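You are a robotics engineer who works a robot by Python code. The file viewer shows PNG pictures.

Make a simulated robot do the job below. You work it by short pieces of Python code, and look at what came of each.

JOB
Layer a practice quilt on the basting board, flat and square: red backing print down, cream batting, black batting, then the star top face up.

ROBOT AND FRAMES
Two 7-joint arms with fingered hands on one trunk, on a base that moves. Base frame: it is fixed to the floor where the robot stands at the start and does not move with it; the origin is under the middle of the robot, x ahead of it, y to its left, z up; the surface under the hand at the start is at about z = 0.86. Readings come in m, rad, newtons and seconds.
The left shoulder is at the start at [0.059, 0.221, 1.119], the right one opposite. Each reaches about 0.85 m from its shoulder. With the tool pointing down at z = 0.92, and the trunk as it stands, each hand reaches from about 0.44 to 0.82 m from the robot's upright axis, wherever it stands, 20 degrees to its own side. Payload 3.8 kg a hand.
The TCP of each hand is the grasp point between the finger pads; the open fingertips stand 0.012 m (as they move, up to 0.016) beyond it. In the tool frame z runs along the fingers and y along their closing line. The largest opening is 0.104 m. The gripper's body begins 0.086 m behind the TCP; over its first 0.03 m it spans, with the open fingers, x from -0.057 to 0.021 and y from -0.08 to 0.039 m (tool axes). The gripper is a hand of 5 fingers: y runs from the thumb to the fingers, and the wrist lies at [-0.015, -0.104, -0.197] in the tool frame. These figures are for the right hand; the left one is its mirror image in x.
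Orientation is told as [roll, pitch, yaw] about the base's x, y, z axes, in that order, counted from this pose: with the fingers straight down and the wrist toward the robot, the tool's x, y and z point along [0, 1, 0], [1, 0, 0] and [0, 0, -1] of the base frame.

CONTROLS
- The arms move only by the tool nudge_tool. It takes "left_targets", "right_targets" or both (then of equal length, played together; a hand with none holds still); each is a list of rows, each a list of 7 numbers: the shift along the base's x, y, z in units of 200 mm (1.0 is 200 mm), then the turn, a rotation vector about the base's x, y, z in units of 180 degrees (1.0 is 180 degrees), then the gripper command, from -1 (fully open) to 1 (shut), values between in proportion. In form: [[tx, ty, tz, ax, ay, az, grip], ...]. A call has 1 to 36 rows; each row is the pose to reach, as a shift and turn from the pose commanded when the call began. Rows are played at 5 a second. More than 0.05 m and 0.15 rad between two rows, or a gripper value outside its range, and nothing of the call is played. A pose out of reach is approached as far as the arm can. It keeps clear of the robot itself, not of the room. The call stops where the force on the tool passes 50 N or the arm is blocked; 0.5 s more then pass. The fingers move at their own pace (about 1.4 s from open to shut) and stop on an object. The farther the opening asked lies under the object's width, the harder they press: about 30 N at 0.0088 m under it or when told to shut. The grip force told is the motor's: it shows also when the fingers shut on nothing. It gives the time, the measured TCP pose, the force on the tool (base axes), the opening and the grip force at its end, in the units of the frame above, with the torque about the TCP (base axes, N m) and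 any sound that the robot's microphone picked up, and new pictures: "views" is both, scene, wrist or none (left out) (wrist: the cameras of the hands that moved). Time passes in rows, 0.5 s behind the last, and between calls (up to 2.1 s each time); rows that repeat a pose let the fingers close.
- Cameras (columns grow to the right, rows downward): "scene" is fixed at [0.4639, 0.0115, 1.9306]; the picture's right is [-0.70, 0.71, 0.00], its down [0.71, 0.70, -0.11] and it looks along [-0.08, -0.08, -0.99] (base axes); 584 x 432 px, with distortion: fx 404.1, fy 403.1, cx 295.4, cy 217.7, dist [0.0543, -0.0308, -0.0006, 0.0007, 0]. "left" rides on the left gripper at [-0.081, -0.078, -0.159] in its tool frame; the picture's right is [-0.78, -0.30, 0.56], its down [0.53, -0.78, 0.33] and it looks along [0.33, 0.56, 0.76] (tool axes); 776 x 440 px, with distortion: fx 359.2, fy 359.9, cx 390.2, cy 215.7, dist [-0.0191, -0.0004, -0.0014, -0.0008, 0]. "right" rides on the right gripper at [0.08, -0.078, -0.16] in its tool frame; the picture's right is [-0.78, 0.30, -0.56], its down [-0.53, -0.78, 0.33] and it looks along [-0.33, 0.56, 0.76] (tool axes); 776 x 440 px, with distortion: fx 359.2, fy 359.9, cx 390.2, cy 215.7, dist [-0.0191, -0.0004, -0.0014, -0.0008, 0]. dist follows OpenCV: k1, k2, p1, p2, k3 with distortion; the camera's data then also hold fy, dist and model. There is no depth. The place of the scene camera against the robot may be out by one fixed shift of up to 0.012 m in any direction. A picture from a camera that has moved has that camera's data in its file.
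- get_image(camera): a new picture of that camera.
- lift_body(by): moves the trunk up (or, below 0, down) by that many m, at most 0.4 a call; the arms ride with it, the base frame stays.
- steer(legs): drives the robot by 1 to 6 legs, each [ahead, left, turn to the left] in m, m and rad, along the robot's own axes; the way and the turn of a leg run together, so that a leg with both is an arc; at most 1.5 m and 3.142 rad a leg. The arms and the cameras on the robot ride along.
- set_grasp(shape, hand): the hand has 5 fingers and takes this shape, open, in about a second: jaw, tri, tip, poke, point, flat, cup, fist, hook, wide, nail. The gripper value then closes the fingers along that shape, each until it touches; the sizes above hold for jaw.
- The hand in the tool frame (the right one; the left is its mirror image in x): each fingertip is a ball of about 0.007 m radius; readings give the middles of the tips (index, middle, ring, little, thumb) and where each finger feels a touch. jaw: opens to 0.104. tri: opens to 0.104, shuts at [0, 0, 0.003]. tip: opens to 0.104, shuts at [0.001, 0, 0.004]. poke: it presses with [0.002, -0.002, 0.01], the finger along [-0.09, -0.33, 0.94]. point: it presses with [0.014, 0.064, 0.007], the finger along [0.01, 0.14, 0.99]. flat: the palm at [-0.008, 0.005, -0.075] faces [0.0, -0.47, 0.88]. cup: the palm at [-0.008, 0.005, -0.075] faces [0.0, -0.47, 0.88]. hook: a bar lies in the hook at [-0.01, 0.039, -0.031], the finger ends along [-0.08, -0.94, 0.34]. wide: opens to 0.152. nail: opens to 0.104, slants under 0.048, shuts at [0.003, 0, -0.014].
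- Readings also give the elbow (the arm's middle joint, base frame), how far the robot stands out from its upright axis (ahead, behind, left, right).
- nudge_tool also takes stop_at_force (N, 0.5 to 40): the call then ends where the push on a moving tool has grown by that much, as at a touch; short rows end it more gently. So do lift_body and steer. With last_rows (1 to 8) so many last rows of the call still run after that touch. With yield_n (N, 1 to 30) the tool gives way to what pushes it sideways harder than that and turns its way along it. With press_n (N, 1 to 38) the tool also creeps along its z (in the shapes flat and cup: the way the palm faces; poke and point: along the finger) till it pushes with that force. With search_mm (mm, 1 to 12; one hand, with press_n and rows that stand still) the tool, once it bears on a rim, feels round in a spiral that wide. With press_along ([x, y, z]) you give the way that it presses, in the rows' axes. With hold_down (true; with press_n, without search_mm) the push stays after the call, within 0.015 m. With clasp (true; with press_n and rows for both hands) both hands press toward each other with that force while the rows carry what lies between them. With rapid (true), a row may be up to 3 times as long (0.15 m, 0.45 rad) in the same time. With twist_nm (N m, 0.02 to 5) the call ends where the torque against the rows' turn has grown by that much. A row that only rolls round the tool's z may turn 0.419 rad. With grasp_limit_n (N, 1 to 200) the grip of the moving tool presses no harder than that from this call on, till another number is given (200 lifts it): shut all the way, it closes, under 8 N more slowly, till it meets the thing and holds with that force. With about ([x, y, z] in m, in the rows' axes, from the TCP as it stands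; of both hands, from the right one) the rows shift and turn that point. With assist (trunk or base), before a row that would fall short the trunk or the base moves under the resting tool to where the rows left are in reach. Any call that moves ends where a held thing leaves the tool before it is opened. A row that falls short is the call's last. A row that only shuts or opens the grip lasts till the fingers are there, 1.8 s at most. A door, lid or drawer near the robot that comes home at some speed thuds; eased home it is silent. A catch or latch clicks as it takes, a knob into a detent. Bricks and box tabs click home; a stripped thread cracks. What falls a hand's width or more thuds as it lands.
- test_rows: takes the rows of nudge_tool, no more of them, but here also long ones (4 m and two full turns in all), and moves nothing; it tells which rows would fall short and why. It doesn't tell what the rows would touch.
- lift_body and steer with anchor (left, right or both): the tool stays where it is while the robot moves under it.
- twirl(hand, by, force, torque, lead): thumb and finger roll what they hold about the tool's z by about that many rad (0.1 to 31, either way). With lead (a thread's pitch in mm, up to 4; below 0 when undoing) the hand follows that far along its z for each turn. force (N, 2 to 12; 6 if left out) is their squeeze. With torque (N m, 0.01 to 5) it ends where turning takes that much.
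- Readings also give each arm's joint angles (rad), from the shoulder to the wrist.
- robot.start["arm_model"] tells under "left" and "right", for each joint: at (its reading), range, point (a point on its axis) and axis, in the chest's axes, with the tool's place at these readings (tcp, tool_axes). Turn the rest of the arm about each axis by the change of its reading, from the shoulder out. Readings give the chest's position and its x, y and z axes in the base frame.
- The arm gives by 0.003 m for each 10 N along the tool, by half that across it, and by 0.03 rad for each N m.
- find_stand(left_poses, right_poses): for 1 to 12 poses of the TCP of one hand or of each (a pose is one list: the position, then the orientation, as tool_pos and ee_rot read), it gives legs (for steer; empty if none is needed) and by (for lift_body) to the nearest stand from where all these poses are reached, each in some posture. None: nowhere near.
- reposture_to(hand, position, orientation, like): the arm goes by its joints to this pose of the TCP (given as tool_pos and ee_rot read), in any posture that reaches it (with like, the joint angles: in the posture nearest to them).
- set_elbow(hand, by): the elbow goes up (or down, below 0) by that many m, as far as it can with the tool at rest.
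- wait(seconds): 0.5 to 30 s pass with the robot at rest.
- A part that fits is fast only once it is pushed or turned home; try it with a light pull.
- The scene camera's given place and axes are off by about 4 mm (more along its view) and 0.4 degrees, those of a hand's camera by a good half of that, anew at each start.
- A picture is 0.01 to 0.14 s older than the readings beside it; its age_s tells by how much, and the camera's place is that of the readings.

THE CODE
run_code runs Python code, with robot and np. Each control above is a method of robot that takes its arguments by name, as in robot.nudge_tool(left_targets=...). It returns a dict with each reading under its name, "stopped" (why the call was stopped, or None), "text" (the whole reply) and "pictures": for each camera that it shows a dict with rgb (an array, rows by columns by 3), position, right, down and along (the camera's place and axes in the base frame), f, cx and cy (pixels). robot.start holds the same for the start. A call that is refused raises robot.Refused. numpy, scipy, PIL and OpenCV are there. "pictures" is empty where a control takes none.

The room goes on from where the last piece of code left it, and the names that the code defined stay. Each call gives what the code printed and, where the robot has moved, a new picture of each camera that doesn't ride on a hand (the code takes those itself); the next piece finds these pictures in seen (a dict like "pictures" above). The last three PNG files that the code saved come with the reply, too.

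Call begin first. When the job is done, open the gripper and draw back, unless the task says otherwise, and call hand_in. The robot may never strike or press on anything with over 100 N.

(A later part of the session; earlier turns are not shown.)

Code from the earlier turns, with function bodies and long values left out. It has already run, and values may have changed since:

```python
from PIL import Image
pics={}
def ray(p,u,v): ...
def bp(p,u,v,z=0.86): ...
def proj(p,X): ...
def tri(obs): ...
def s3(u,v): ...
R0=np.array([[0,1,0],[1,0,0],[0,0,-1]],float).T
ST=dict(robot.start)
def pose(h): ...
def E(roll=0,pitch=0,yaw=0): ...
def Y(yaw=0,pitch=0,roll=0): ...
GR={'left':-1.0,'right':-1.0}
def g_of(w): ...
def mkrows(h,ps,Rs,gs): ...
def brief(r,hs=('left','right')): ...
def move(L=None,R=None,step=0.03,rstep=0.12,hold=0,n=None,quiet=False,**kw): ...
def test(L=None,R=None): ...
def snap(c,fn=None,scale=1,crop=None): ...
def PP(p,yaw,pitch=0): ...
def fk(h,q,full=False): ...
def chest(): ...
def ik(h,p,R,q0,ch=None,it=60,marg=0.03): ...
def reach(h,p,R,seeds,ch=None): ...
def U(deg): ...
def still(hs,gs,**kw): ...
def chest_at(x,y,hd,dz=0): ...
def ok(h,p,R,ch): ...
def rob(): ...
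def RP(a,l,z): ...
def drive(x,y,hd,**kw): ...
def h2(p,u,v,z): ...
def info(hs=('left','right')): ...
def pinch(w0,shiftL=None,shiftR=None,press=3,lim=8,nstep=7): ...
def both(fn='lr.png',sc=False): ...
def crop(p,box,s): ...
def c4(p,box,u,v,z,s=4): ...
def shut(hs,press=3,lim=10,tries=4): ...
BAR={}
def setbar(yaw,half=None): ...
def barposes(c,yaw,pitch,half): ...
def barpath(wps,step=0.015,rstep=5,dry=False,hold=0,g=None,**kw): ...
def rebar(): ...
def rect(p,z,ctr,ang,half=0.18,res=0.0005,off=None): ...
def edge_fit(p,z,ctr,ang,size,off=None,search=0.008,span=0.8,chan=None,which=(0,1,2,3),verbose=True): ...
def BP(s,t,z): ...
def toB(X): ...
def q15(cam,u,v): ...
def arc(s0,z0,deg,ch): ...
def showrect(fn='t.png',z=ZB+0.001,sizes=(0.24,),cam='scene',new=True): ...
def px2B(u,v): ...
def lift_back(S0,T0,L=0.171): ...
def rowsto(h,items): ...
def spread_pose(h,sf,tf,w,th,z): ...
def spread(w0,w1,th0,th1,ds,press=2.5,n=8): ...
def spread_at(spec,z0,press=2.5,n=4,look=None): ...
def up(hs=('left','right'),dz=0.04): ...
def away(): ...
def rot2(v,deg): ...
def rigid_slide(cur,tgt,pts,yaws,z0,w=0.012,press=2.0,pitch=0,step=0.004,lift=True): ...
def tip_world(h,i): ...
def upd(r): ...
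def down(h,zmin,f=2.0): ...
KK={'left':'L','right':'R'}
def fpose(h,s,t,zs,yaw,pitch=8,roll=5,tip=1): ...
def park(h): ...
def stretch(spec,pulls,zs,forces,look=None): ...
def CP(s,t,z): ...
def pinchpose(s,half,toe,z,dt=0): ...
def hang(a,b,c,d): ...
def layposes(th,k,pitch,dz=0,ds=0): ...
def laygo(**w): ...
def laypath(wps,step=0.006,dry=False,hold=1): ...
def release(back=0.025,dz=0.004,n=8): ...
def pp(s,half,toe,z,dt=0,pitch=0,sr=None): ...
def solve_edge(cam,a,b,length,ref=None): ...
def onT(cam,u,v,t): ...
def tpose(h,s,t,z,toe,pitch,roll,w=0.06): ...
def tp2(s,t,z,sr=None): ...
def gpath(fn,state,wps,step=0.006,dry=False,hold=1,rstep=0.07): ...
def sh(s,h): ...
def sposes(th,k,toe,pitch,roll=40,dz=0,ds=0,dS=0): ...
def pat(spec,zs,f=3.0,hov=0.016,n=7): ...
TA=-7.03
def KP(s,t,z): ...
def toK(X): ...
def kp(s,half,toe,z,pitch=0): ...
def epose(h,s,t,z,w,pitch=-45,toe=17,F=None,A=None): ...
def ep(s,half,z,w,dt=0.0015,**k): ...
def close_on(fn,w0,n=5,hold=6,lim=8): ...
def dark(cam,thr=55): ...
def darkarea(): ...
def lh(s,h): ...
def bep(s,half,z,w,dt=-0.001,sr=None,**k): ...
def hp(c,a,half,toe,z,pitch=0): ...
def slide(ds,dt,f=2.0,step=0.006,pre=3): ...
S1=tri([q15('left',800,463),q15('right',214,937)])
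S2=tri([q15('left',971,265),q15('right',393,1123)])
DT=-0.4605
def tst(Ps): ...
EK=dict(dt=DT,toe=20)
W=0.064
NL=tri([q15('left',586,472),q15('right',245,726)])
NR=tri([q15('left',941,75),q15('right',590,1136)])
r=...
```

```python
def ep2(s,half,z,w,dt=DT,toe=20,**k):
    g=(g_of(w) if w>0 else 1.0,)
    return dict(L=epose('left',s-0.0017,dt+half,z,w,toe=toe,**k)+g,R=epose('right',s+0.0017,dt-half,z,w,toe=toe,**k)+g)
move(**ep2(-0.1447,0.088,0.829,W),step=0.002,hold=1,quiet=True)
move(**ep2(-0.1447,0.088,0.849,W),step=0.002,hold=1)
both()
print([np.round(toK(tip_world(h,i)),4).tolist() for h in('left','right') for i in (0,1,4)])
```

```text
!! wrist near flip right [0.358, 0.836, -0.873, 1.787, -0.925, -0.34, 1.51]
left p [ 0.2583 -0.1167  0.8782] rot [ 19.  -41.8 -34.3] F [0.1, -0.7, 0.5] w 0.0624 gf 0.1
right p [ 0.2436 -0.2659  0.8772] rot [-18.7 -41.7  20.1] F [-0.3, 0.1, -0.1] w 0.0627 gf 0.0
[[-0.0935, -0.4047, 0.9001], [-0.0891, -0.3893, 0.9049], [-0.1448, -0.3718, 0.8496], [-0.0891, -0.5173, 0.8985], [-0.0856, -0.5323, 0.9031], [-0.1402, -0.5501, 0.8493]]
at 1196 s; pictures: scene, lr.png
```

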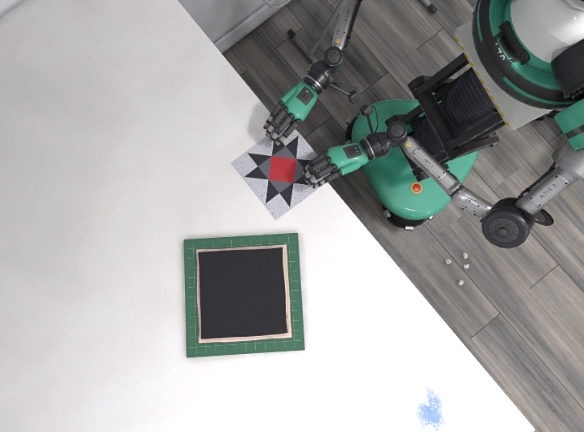

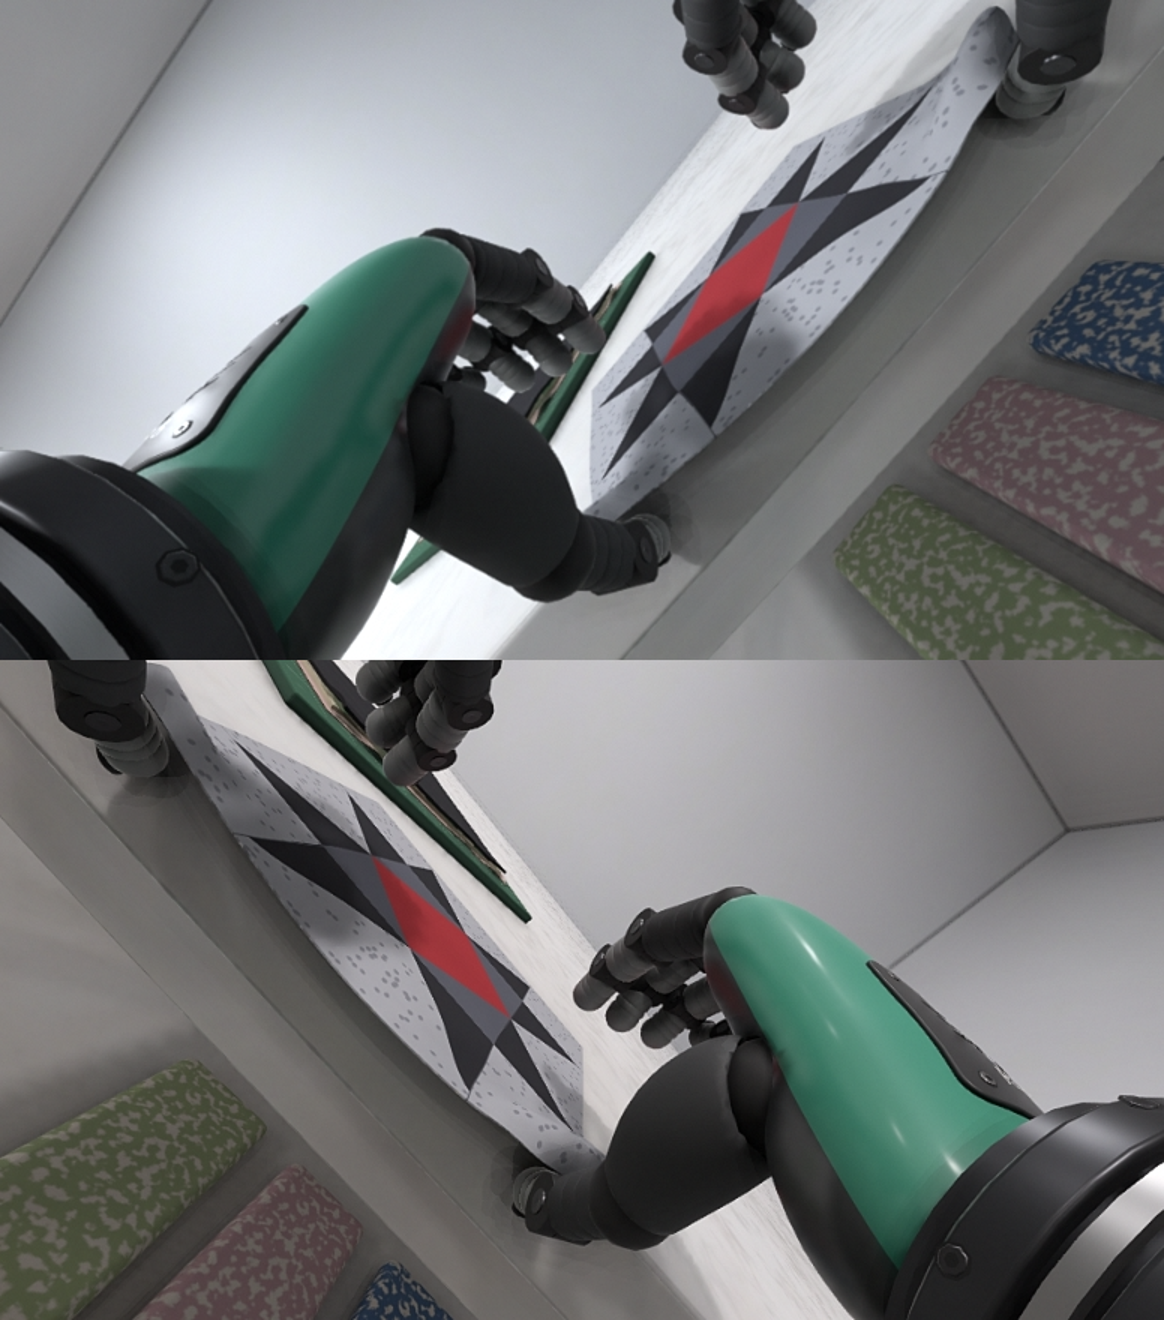

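```python
def zoom2(fn='z.png'):
    a=pics['left']['rgb'][0:130,590:770];b=pics['right']['rgb'][0:130,10:190]
    c_=pics['left']['rgb'][280:410,330:510];d=pics['right']['rgb'][270:400,290:470]
    Image.fromarray(np.concatenate([np.concatenate([b,a],1),np.concatenate([c_,d],1)],0)).resize((1440,1040),Image.BICUBIC).save(fn)
zoom2()
```

```text
at 1196 s; pictures: z.png
```

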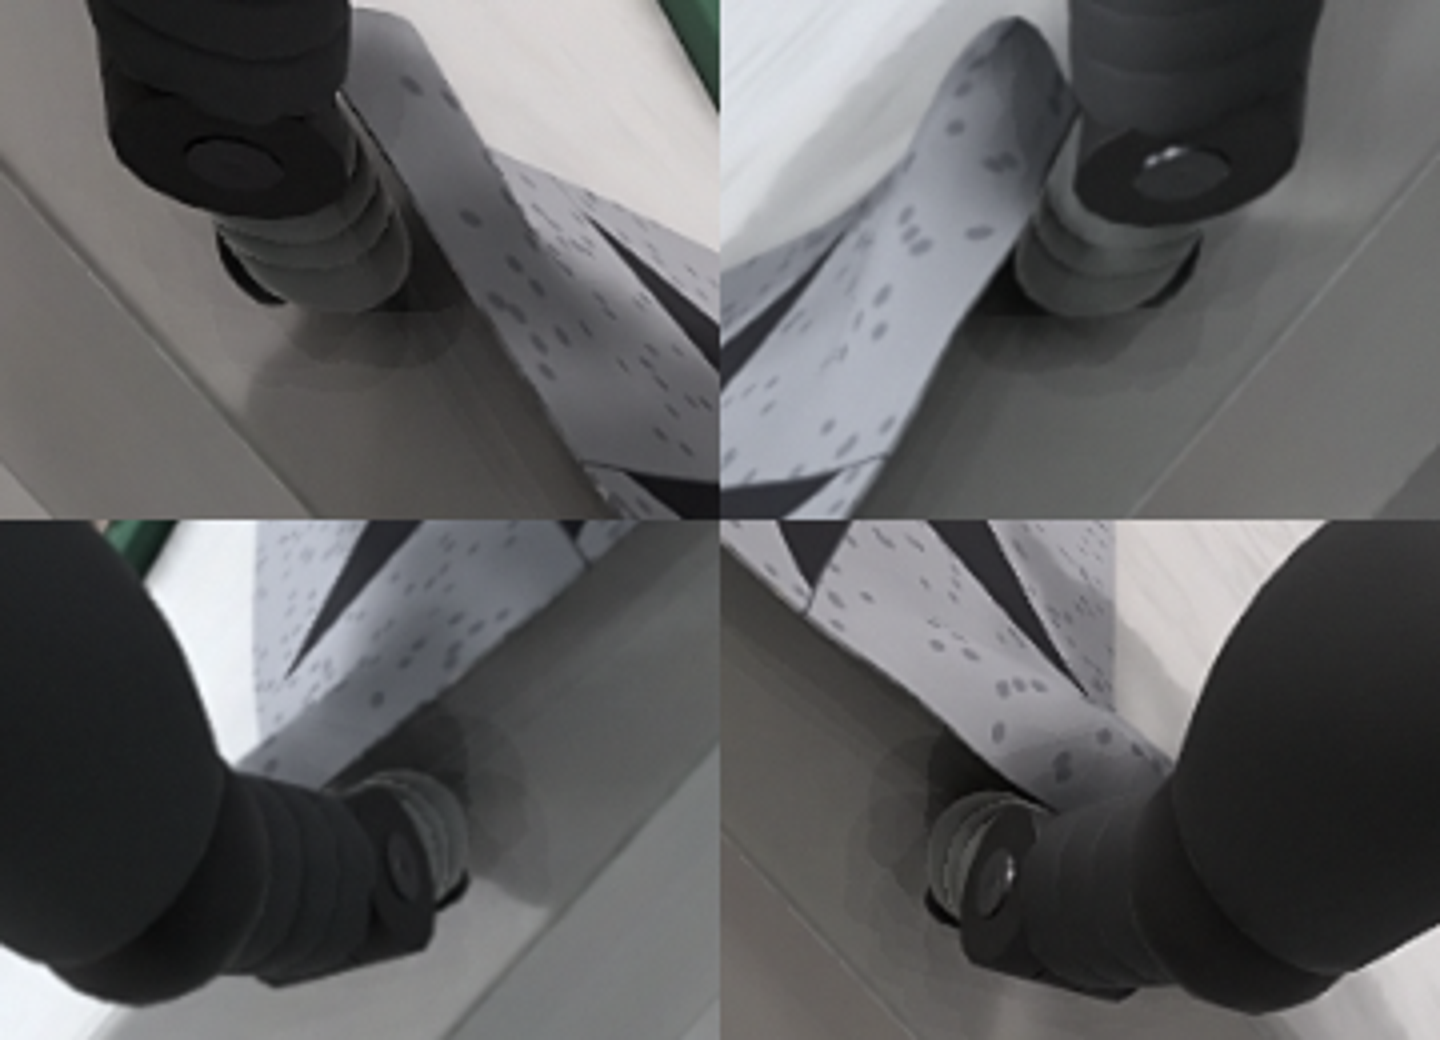

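```python
move(**ep2(-0.151,0.089,0.850,W),step=0.0015,hold=1)
both();zoom2()
print([np.round(toK(tip_world(h,i)),4).tolist() for h in('left','right') for i in (4,)])
```

```text
left p [ 0.2502 -0.1165  0.8769] rot [ 18.3 -41.8 -34.4] F [-0.5, -0.9, 0.2] w 0.0624 gf 0.0
right p [ 0.2354 -0.2646  0.8784] rot [-19.3 -42.   20.5] F [0.5, 0.1, 0.8] w 0.0627 gf 0.1
[[-0.1528, -0.3726, 0.8482], [-0.1483, -0.5499, 0.8504]]
at 1197 s; pictures: scene, lr.png, z.png
```

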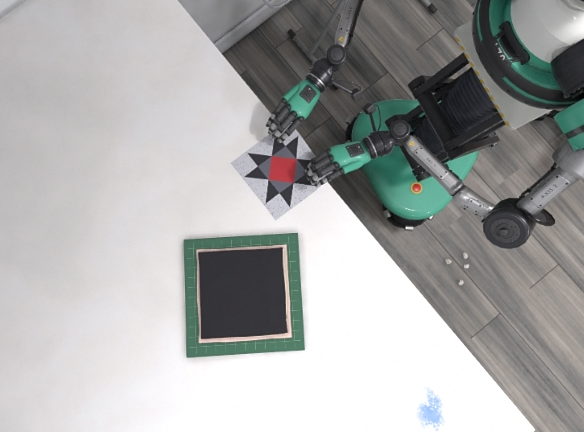

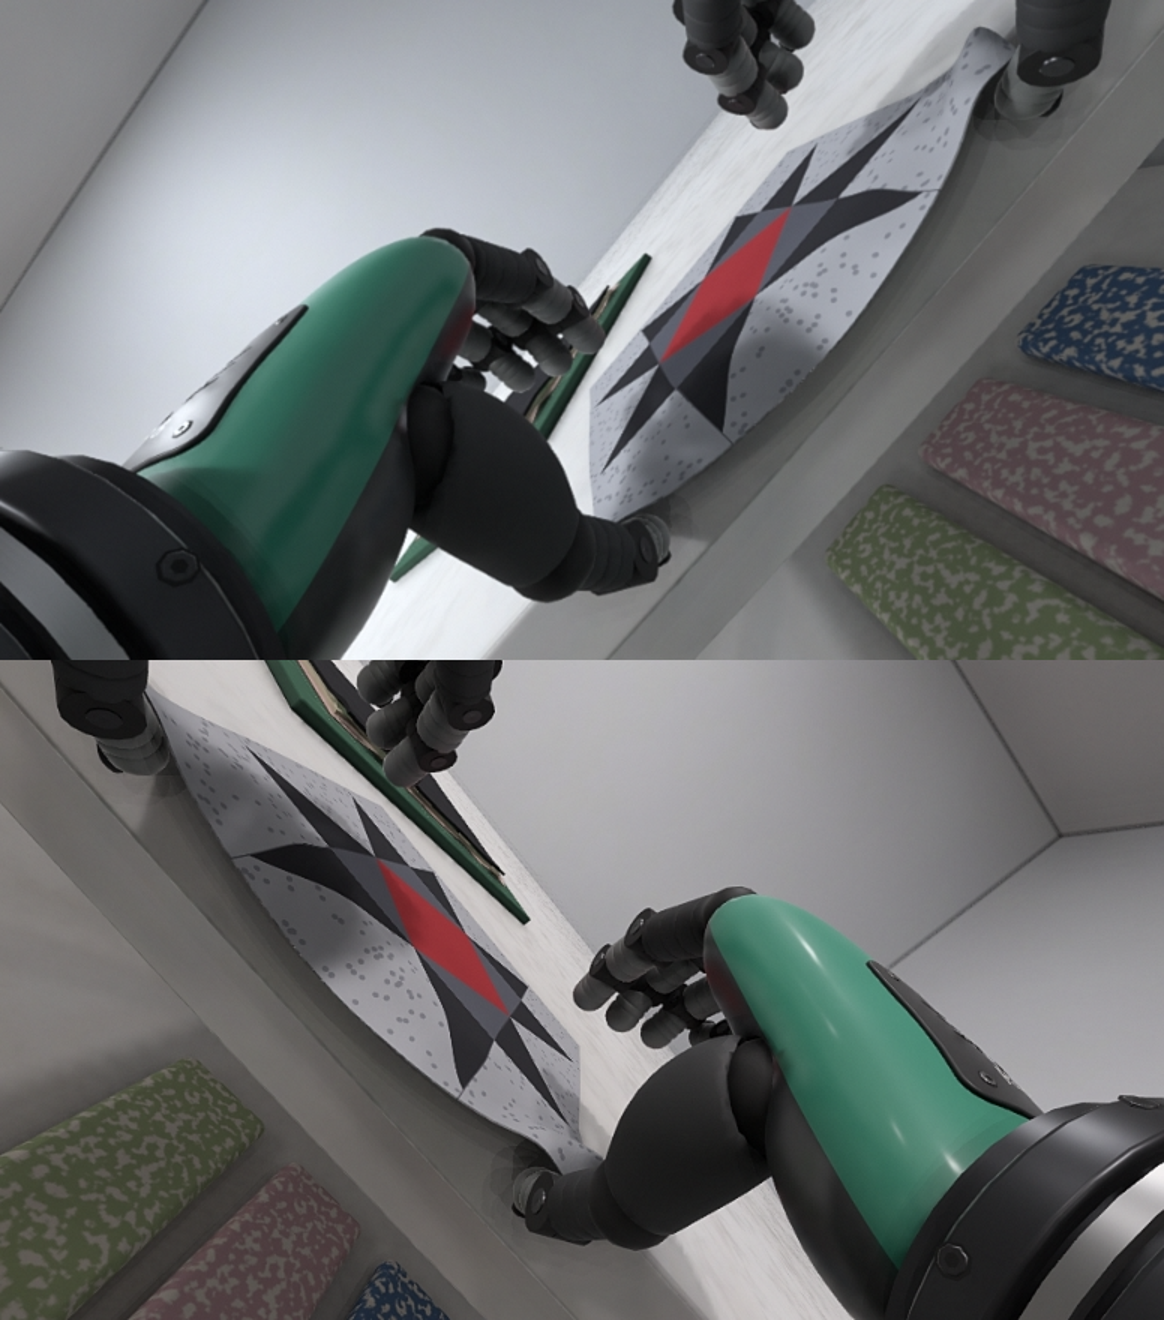

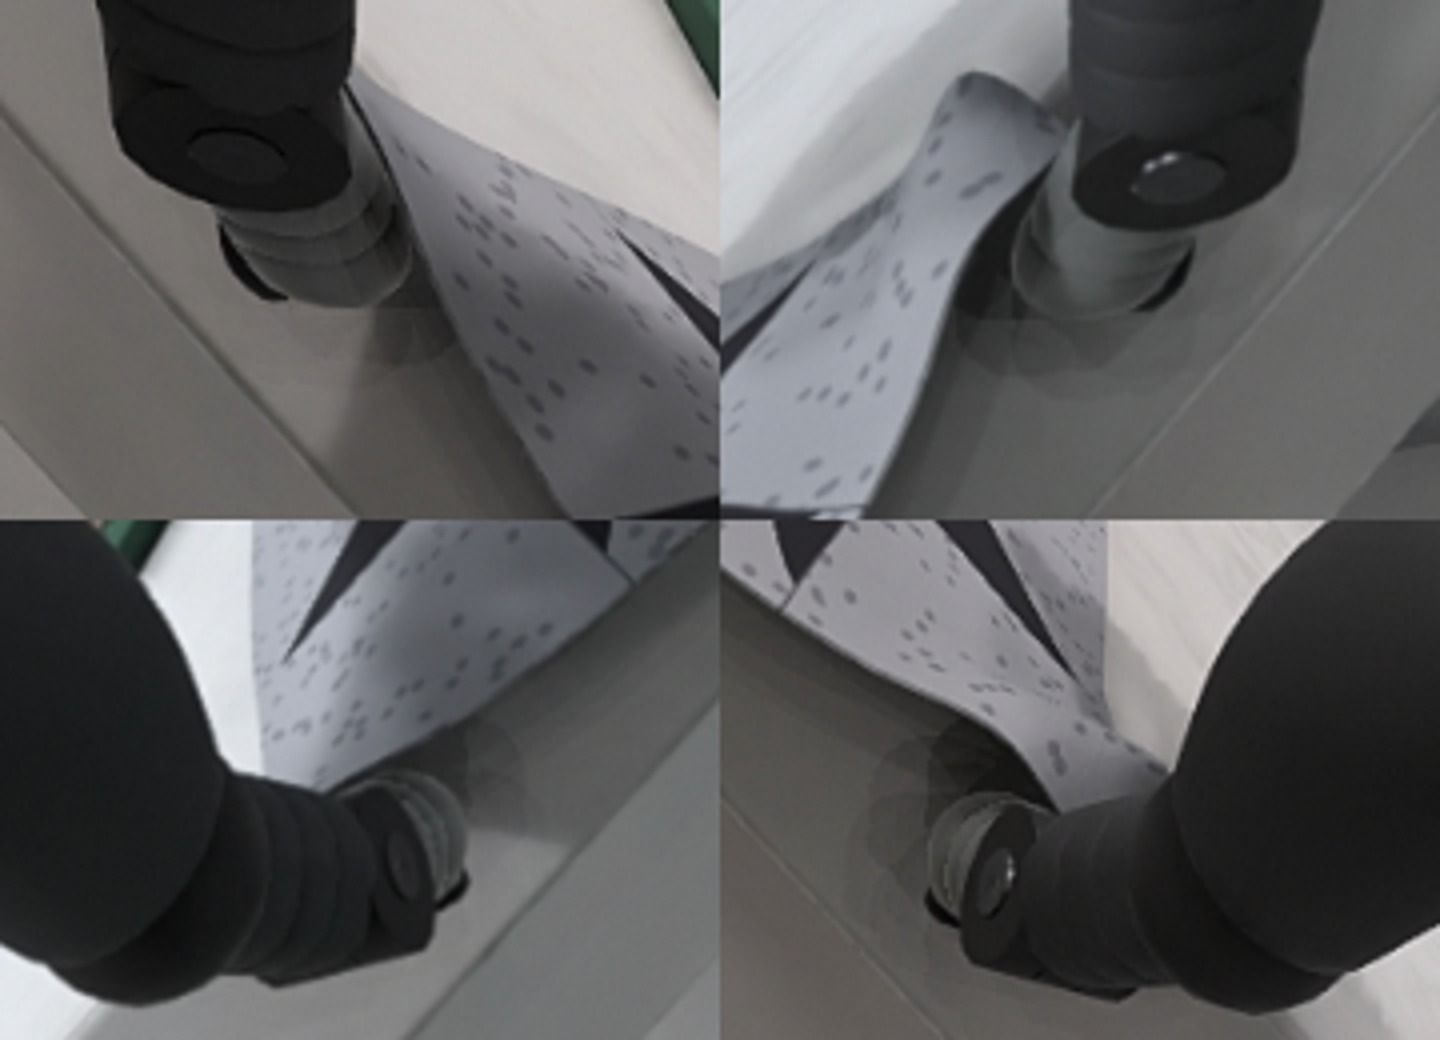

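```python
P=ep2(-0.1555,0.091,0.8495,W)
move(R=P['R'],step=0.001,hold=1)
both();zoom2()
print([np.round(toK(tip_world(h,i)),4).tolist() for h in('left','right') for i in (4,)])
```

```text
right p [ 0.2303 -0.267   0.8786] rot [-18.8 -41.2  20.3] F [-0.5, -0.9, -0.6] w 0.0627 gf 0.1
[[-0.1528, -0.3727, 0.8483], [-0.1534, -0.553, 0.851]]
at 1198 s; pictures: scene, lr.png, z.png
```

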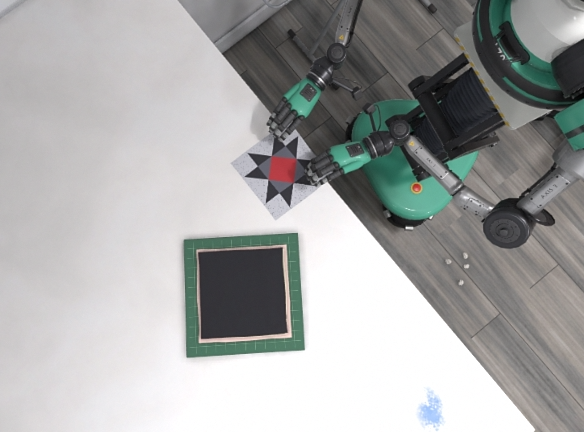

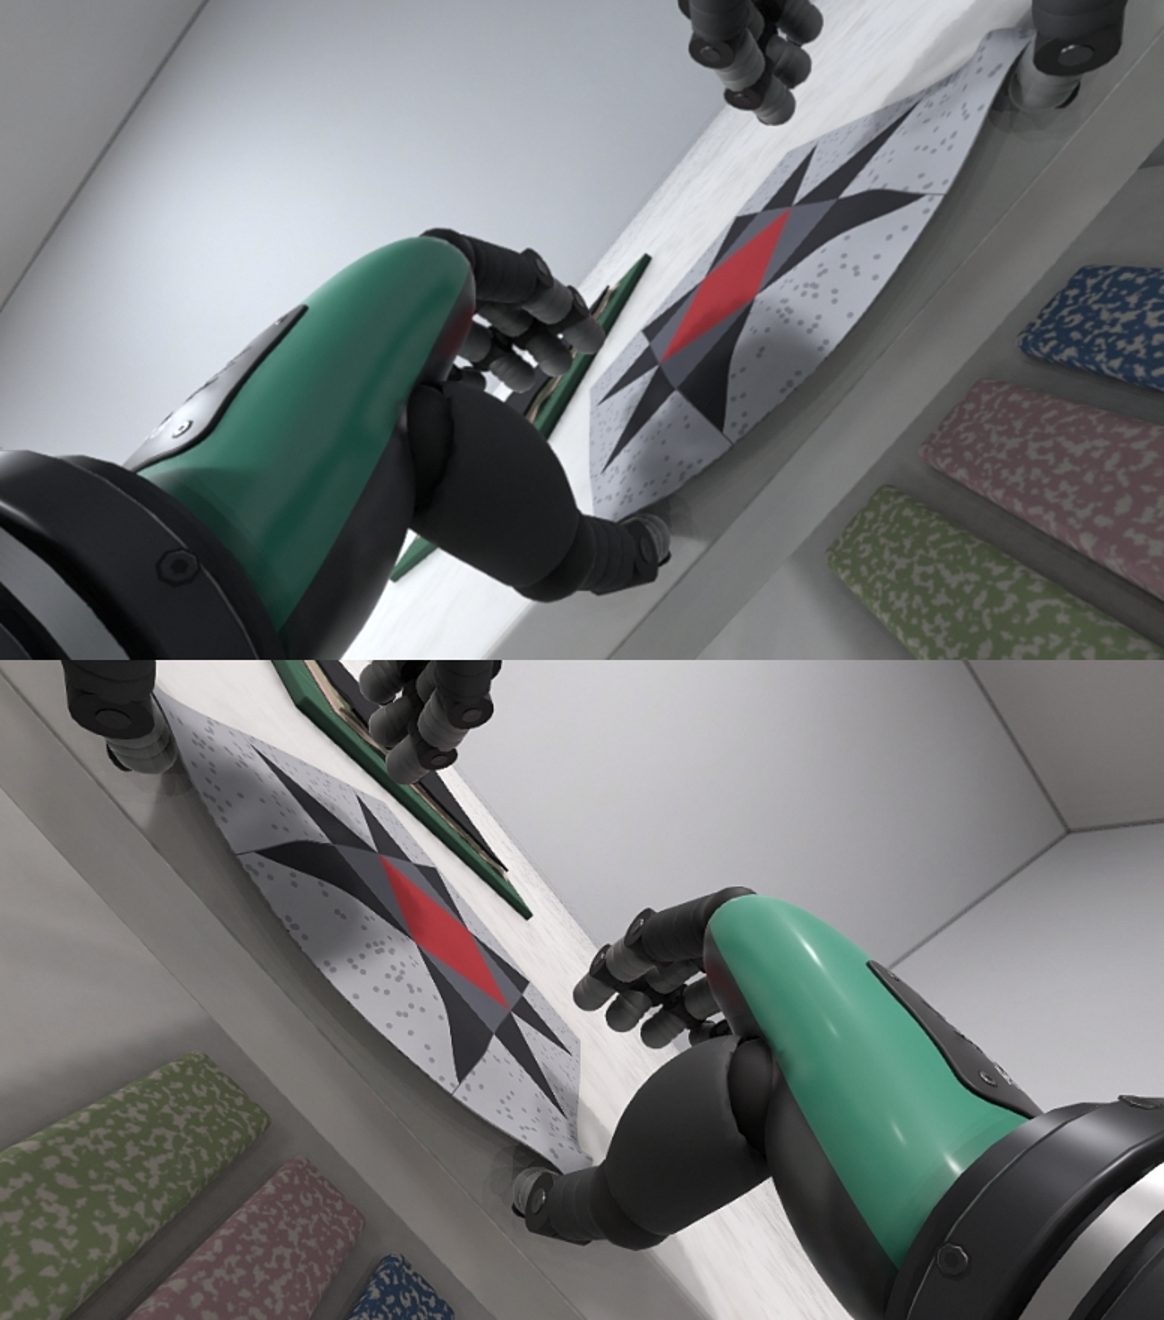

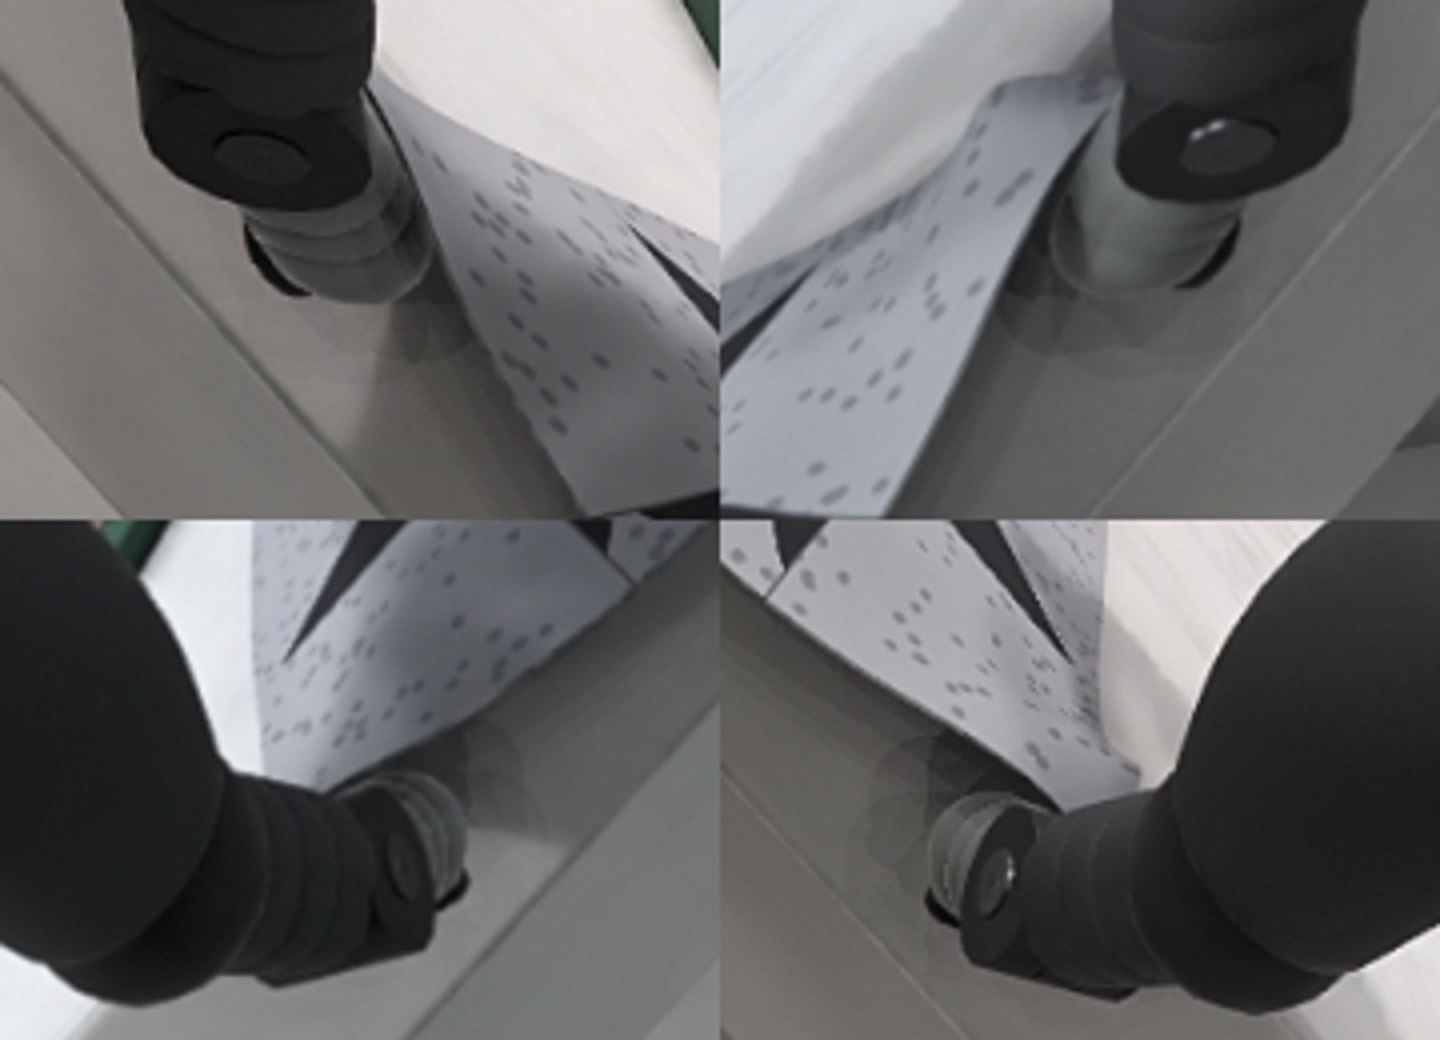

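```python
def fn(f,w):
    z=0.850+0.0125*f; g=(g_of(w) if w>0 else 1.0,)
    return dict(L=epose('left',-0.1525+0.001*f,DT+0.0885,z,w,toe=20)+g,R=epose('right',-0.1530+0.001*f,DT-0.091,z,w,toe=20)+g)
close_on(fn,W,n=7,hold=6)
both();zoom2()
print([np.round(toK(tip_world(h,i)),4).tolist() for h in('left','right') for i in (0,1,4)])
```

```text
left p [ 0.2324 -0.1025  0.8705] rot [ 19.  -41.2 -34.4] F [-0.4, -0.5, -0.2] w 0.0 gf 8.2
right p [ 0.2112 -0.2747  0.87  ] rot [-18.6 -41.5  20.1] F [0.8, 0.6, 0.1] w 0.0001 gf 8.3
left w 0.0 gf 8.2 idx [-0.0061, 0.0031, 0.0041] mid [0.0122, 0.0005, 0.0049] th [0.0009, -0.0072, 0.0049] elb [0.0457, 0.2982, 1.0062]
right w 0.0001 gf 8.3 idx [0.006, 0.0024, 0.0036] mid [-0.0109, -0.0006, 0.0038] th [-0.0001, -0.009, 0.0032] elb [-0.2897, -0.4165, 1.0399]
[[-0.1447, -0.3815, 0.8681], [-0.1414, -0.3635, 0.8703], [-0.1493, -0.3714, 0.8625], [-0.1454, -0.5418, 0.8676], [-0.1432, -0.5587, 0.8695], [-0.1518, -0.5514, 0.8618]]
at 1202 s; pictures: scene, lr.png, z.png
```

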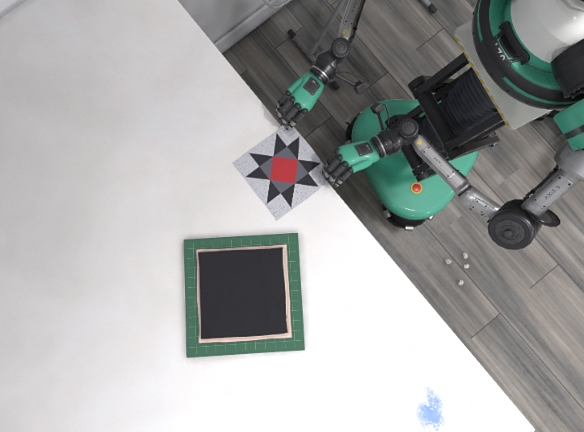

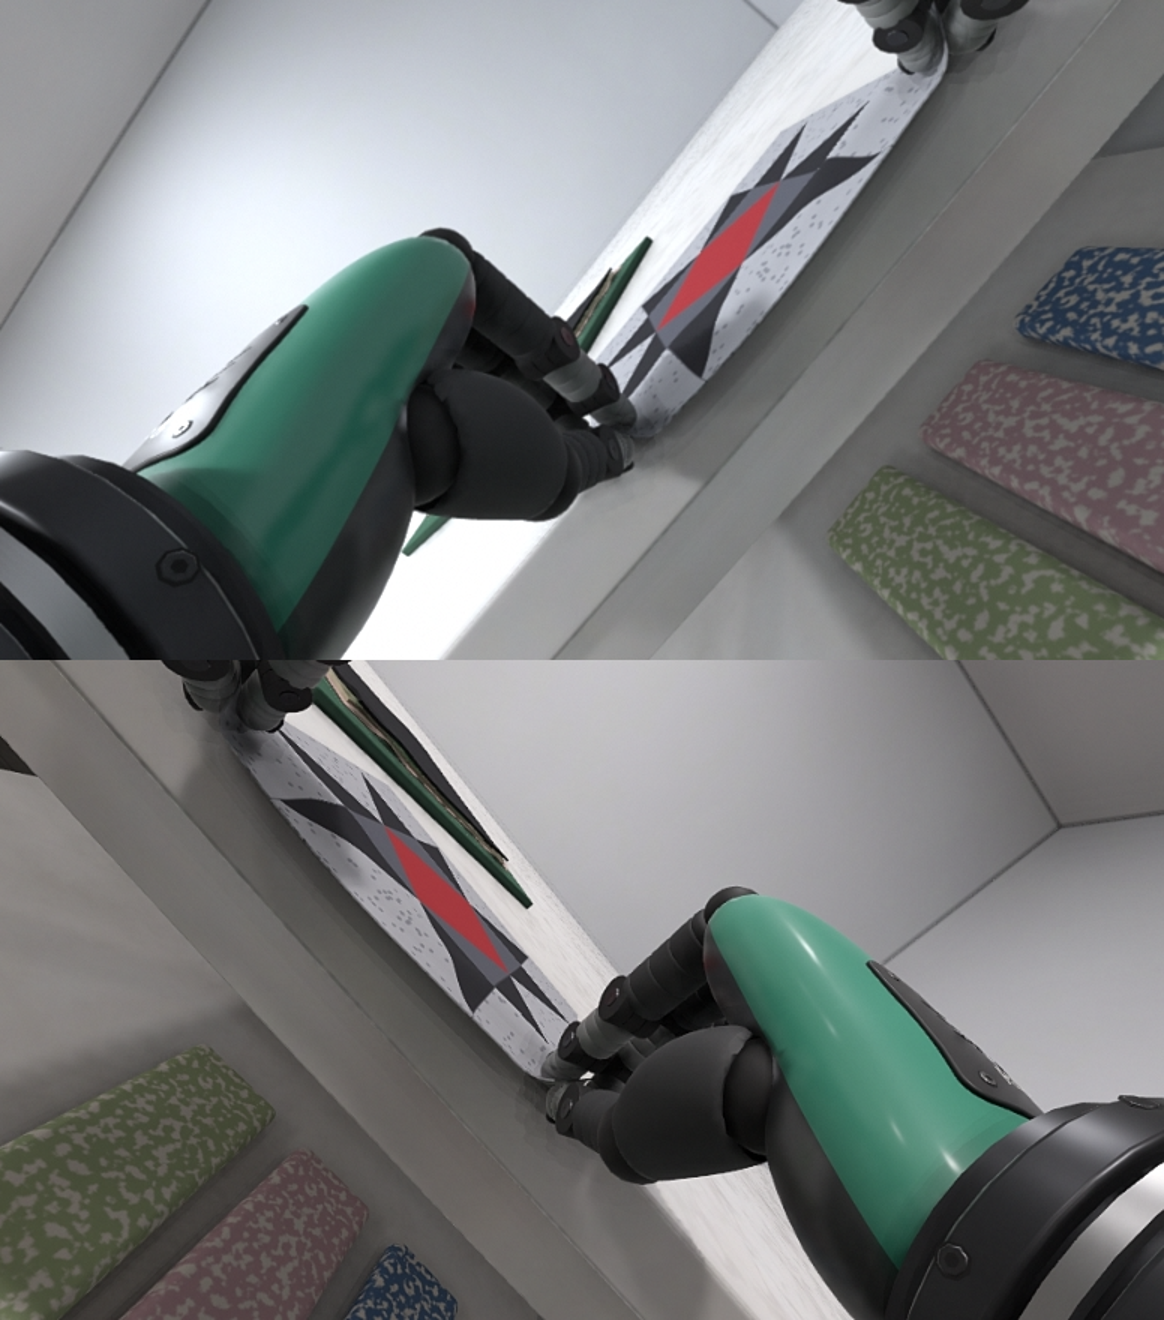

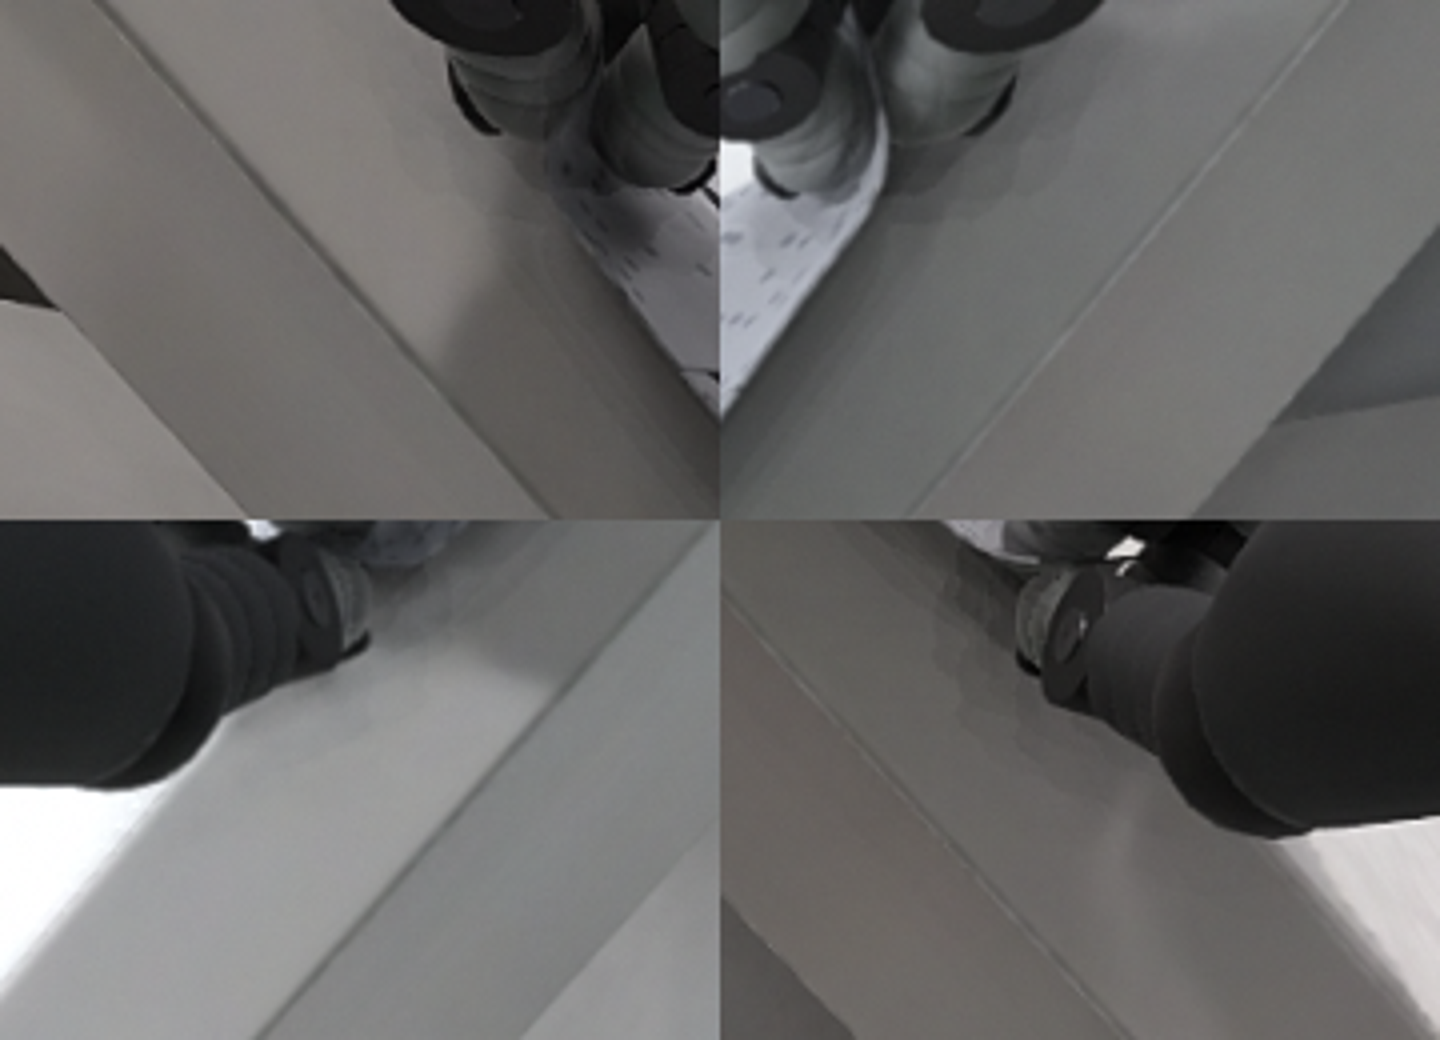

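```python
pl,_=pose('left');pr,_=pose('right')
BAR.update(c=(pl+pr)/2,yaw=TA,pitch=-45,half=float(np.linalg.norm(pl-pr)/2),Rl=Y(-20),Rr=Y(20))
print(toK(BAR['c']),BAR['half'])
tc=toK(BAR['c'])[1]; H=BAR['half']-0.0012
full=[dict(c=KP(-0.138,tc,0.92),half=H,pitch=-43),dict(c=KP(-0.095,tc,0.99),pitch=-36),dict(c=KP(-0.035,tc,1.04),pitch=-30),dict(c=KP(-0.015,tc,1.10))]
barpath(full,dry=True)
barpath(full[:1],step=0.006)
both();info()
```

```text
[-0.1481 -0.4615  0.8702] 0.08675040345727507
every row is in reach
left p [ 0.2428 -0.1047  0.9199] rot [ 18.1 -39.9 -33.6] F [0.4, 0.0, 0.1] w 0.0 gf 7.9
right p [ 0.2196 -0.275   0.9203] rot [-17.9 -40.3  19.5] F [0.3, -0.4, 0.1] w 0.0001 gf 8.4
elbows [0.0575, 0.2983, 1.0147] [-0.2733, -0.4388, 1.0742]
left w 0.0 gf 7.9 idx [-0.0061, 0.0031, 0.0041] mid [0.0122, 0.0005, 0.0049] th [0.0009, -0.0072, 0.0049] elb [0.0575, 0.2983, 1.0147]
right w 0.0001 gf 8.4 idx [0.006, 0.0024, 0.0036] mid [-0.0109, -0.0013, 0.0029] th [-0.0002, -0.0071, 0.0026] elb [-0.2733, -0.4388, 1.0742]
at 1204 s; pictures: scene, lr.png
```

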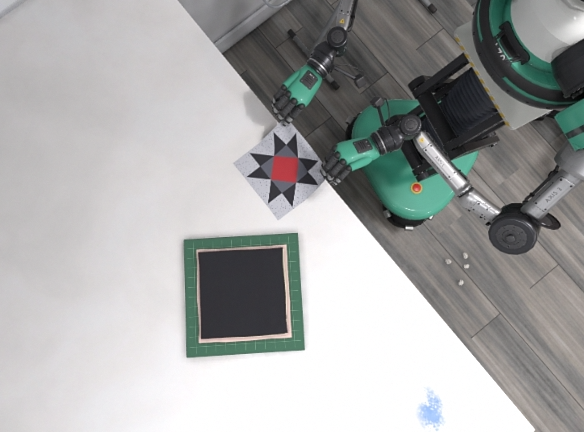

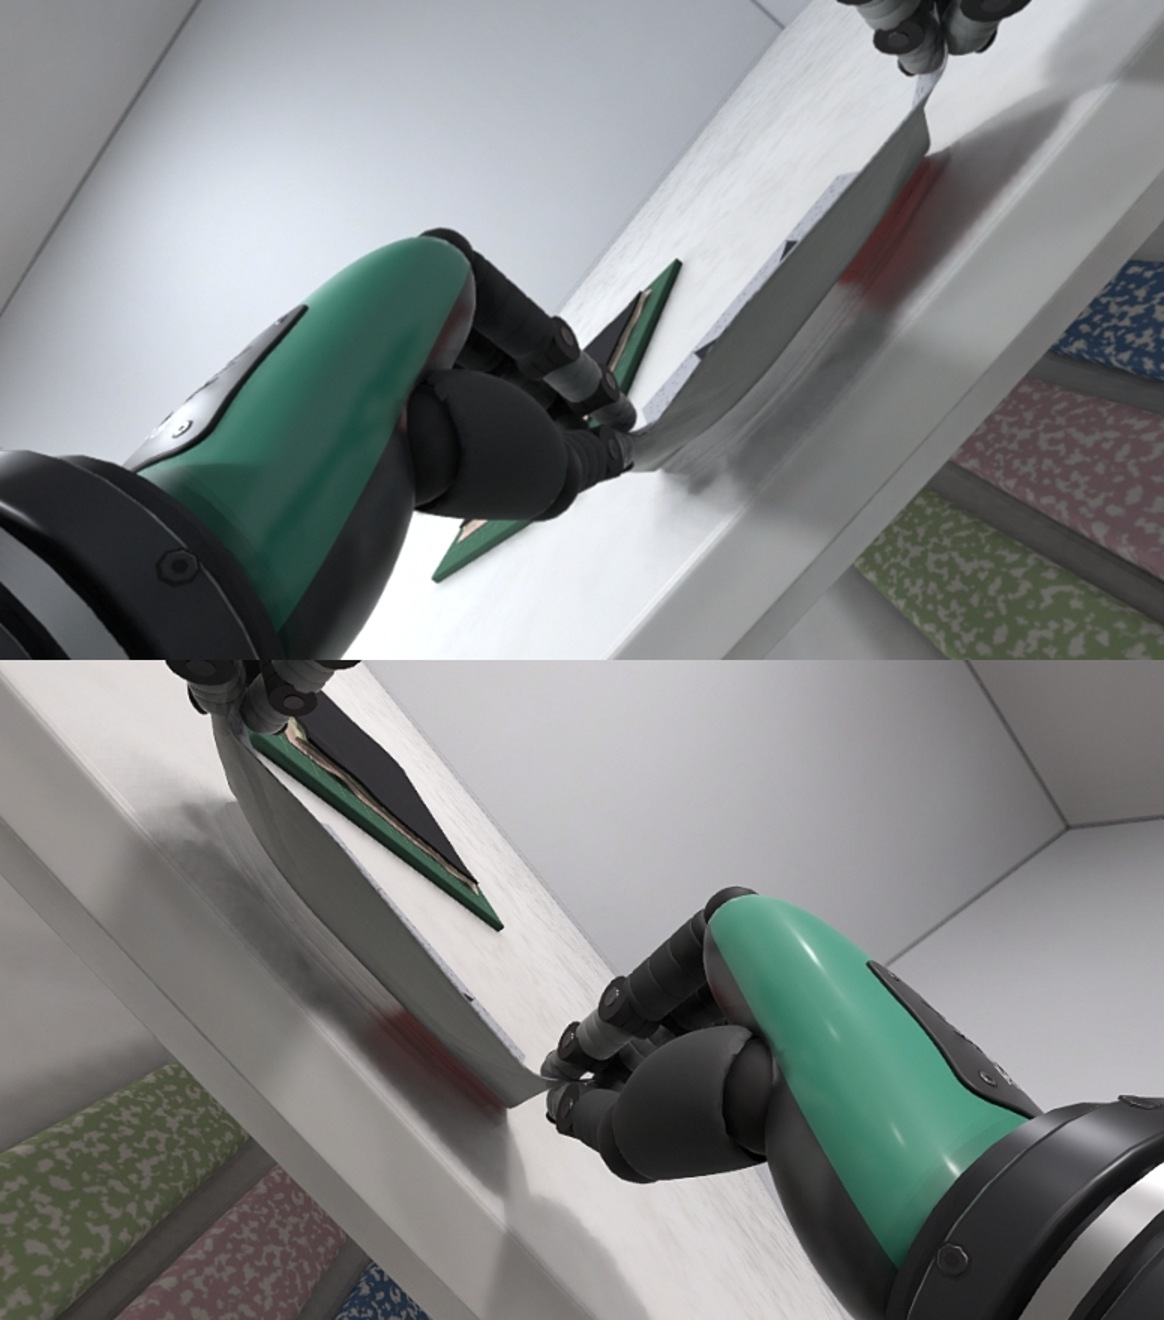

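```python
barpath(full[1:],step=0.008,hold=3)
both();info()
```

```text
left p [ 0.3635 -0.1194  1.1006] rot [ 11.  -28.  -29.6] F [0.4, 0.6, 0.5] w 0.0 gf 8.4
right p [ 0.3466 -0.2898  1.1   ] rot [-11.3 -28.   15.8] F [0.2, 0.4, 0.1] w 0.0001 gf 7.8
elbows [0.1302, 0.2508, 1.1083] [-0.1393, -0.4443, 1.192]
left w 0.0 gf 8.4 idx [-0.0061, 0.0031, 0.0041] mid [0.0122, 0.0005, 0.0049] th [0.0009, -0.0072, 0.0049] elb [0.1302, 0.2508, 1.1083]
right w 0.0001 gf 7.8 idx [0.006, 0.0024, 0.0036] mid [-0.0109, -0.0013, 0.0029] th [-0.0002, -0.0071, 0.0026] elb [-0.1393, -0.4443, 1.192]
at 1211 s; pictures: scene, lr.png
```

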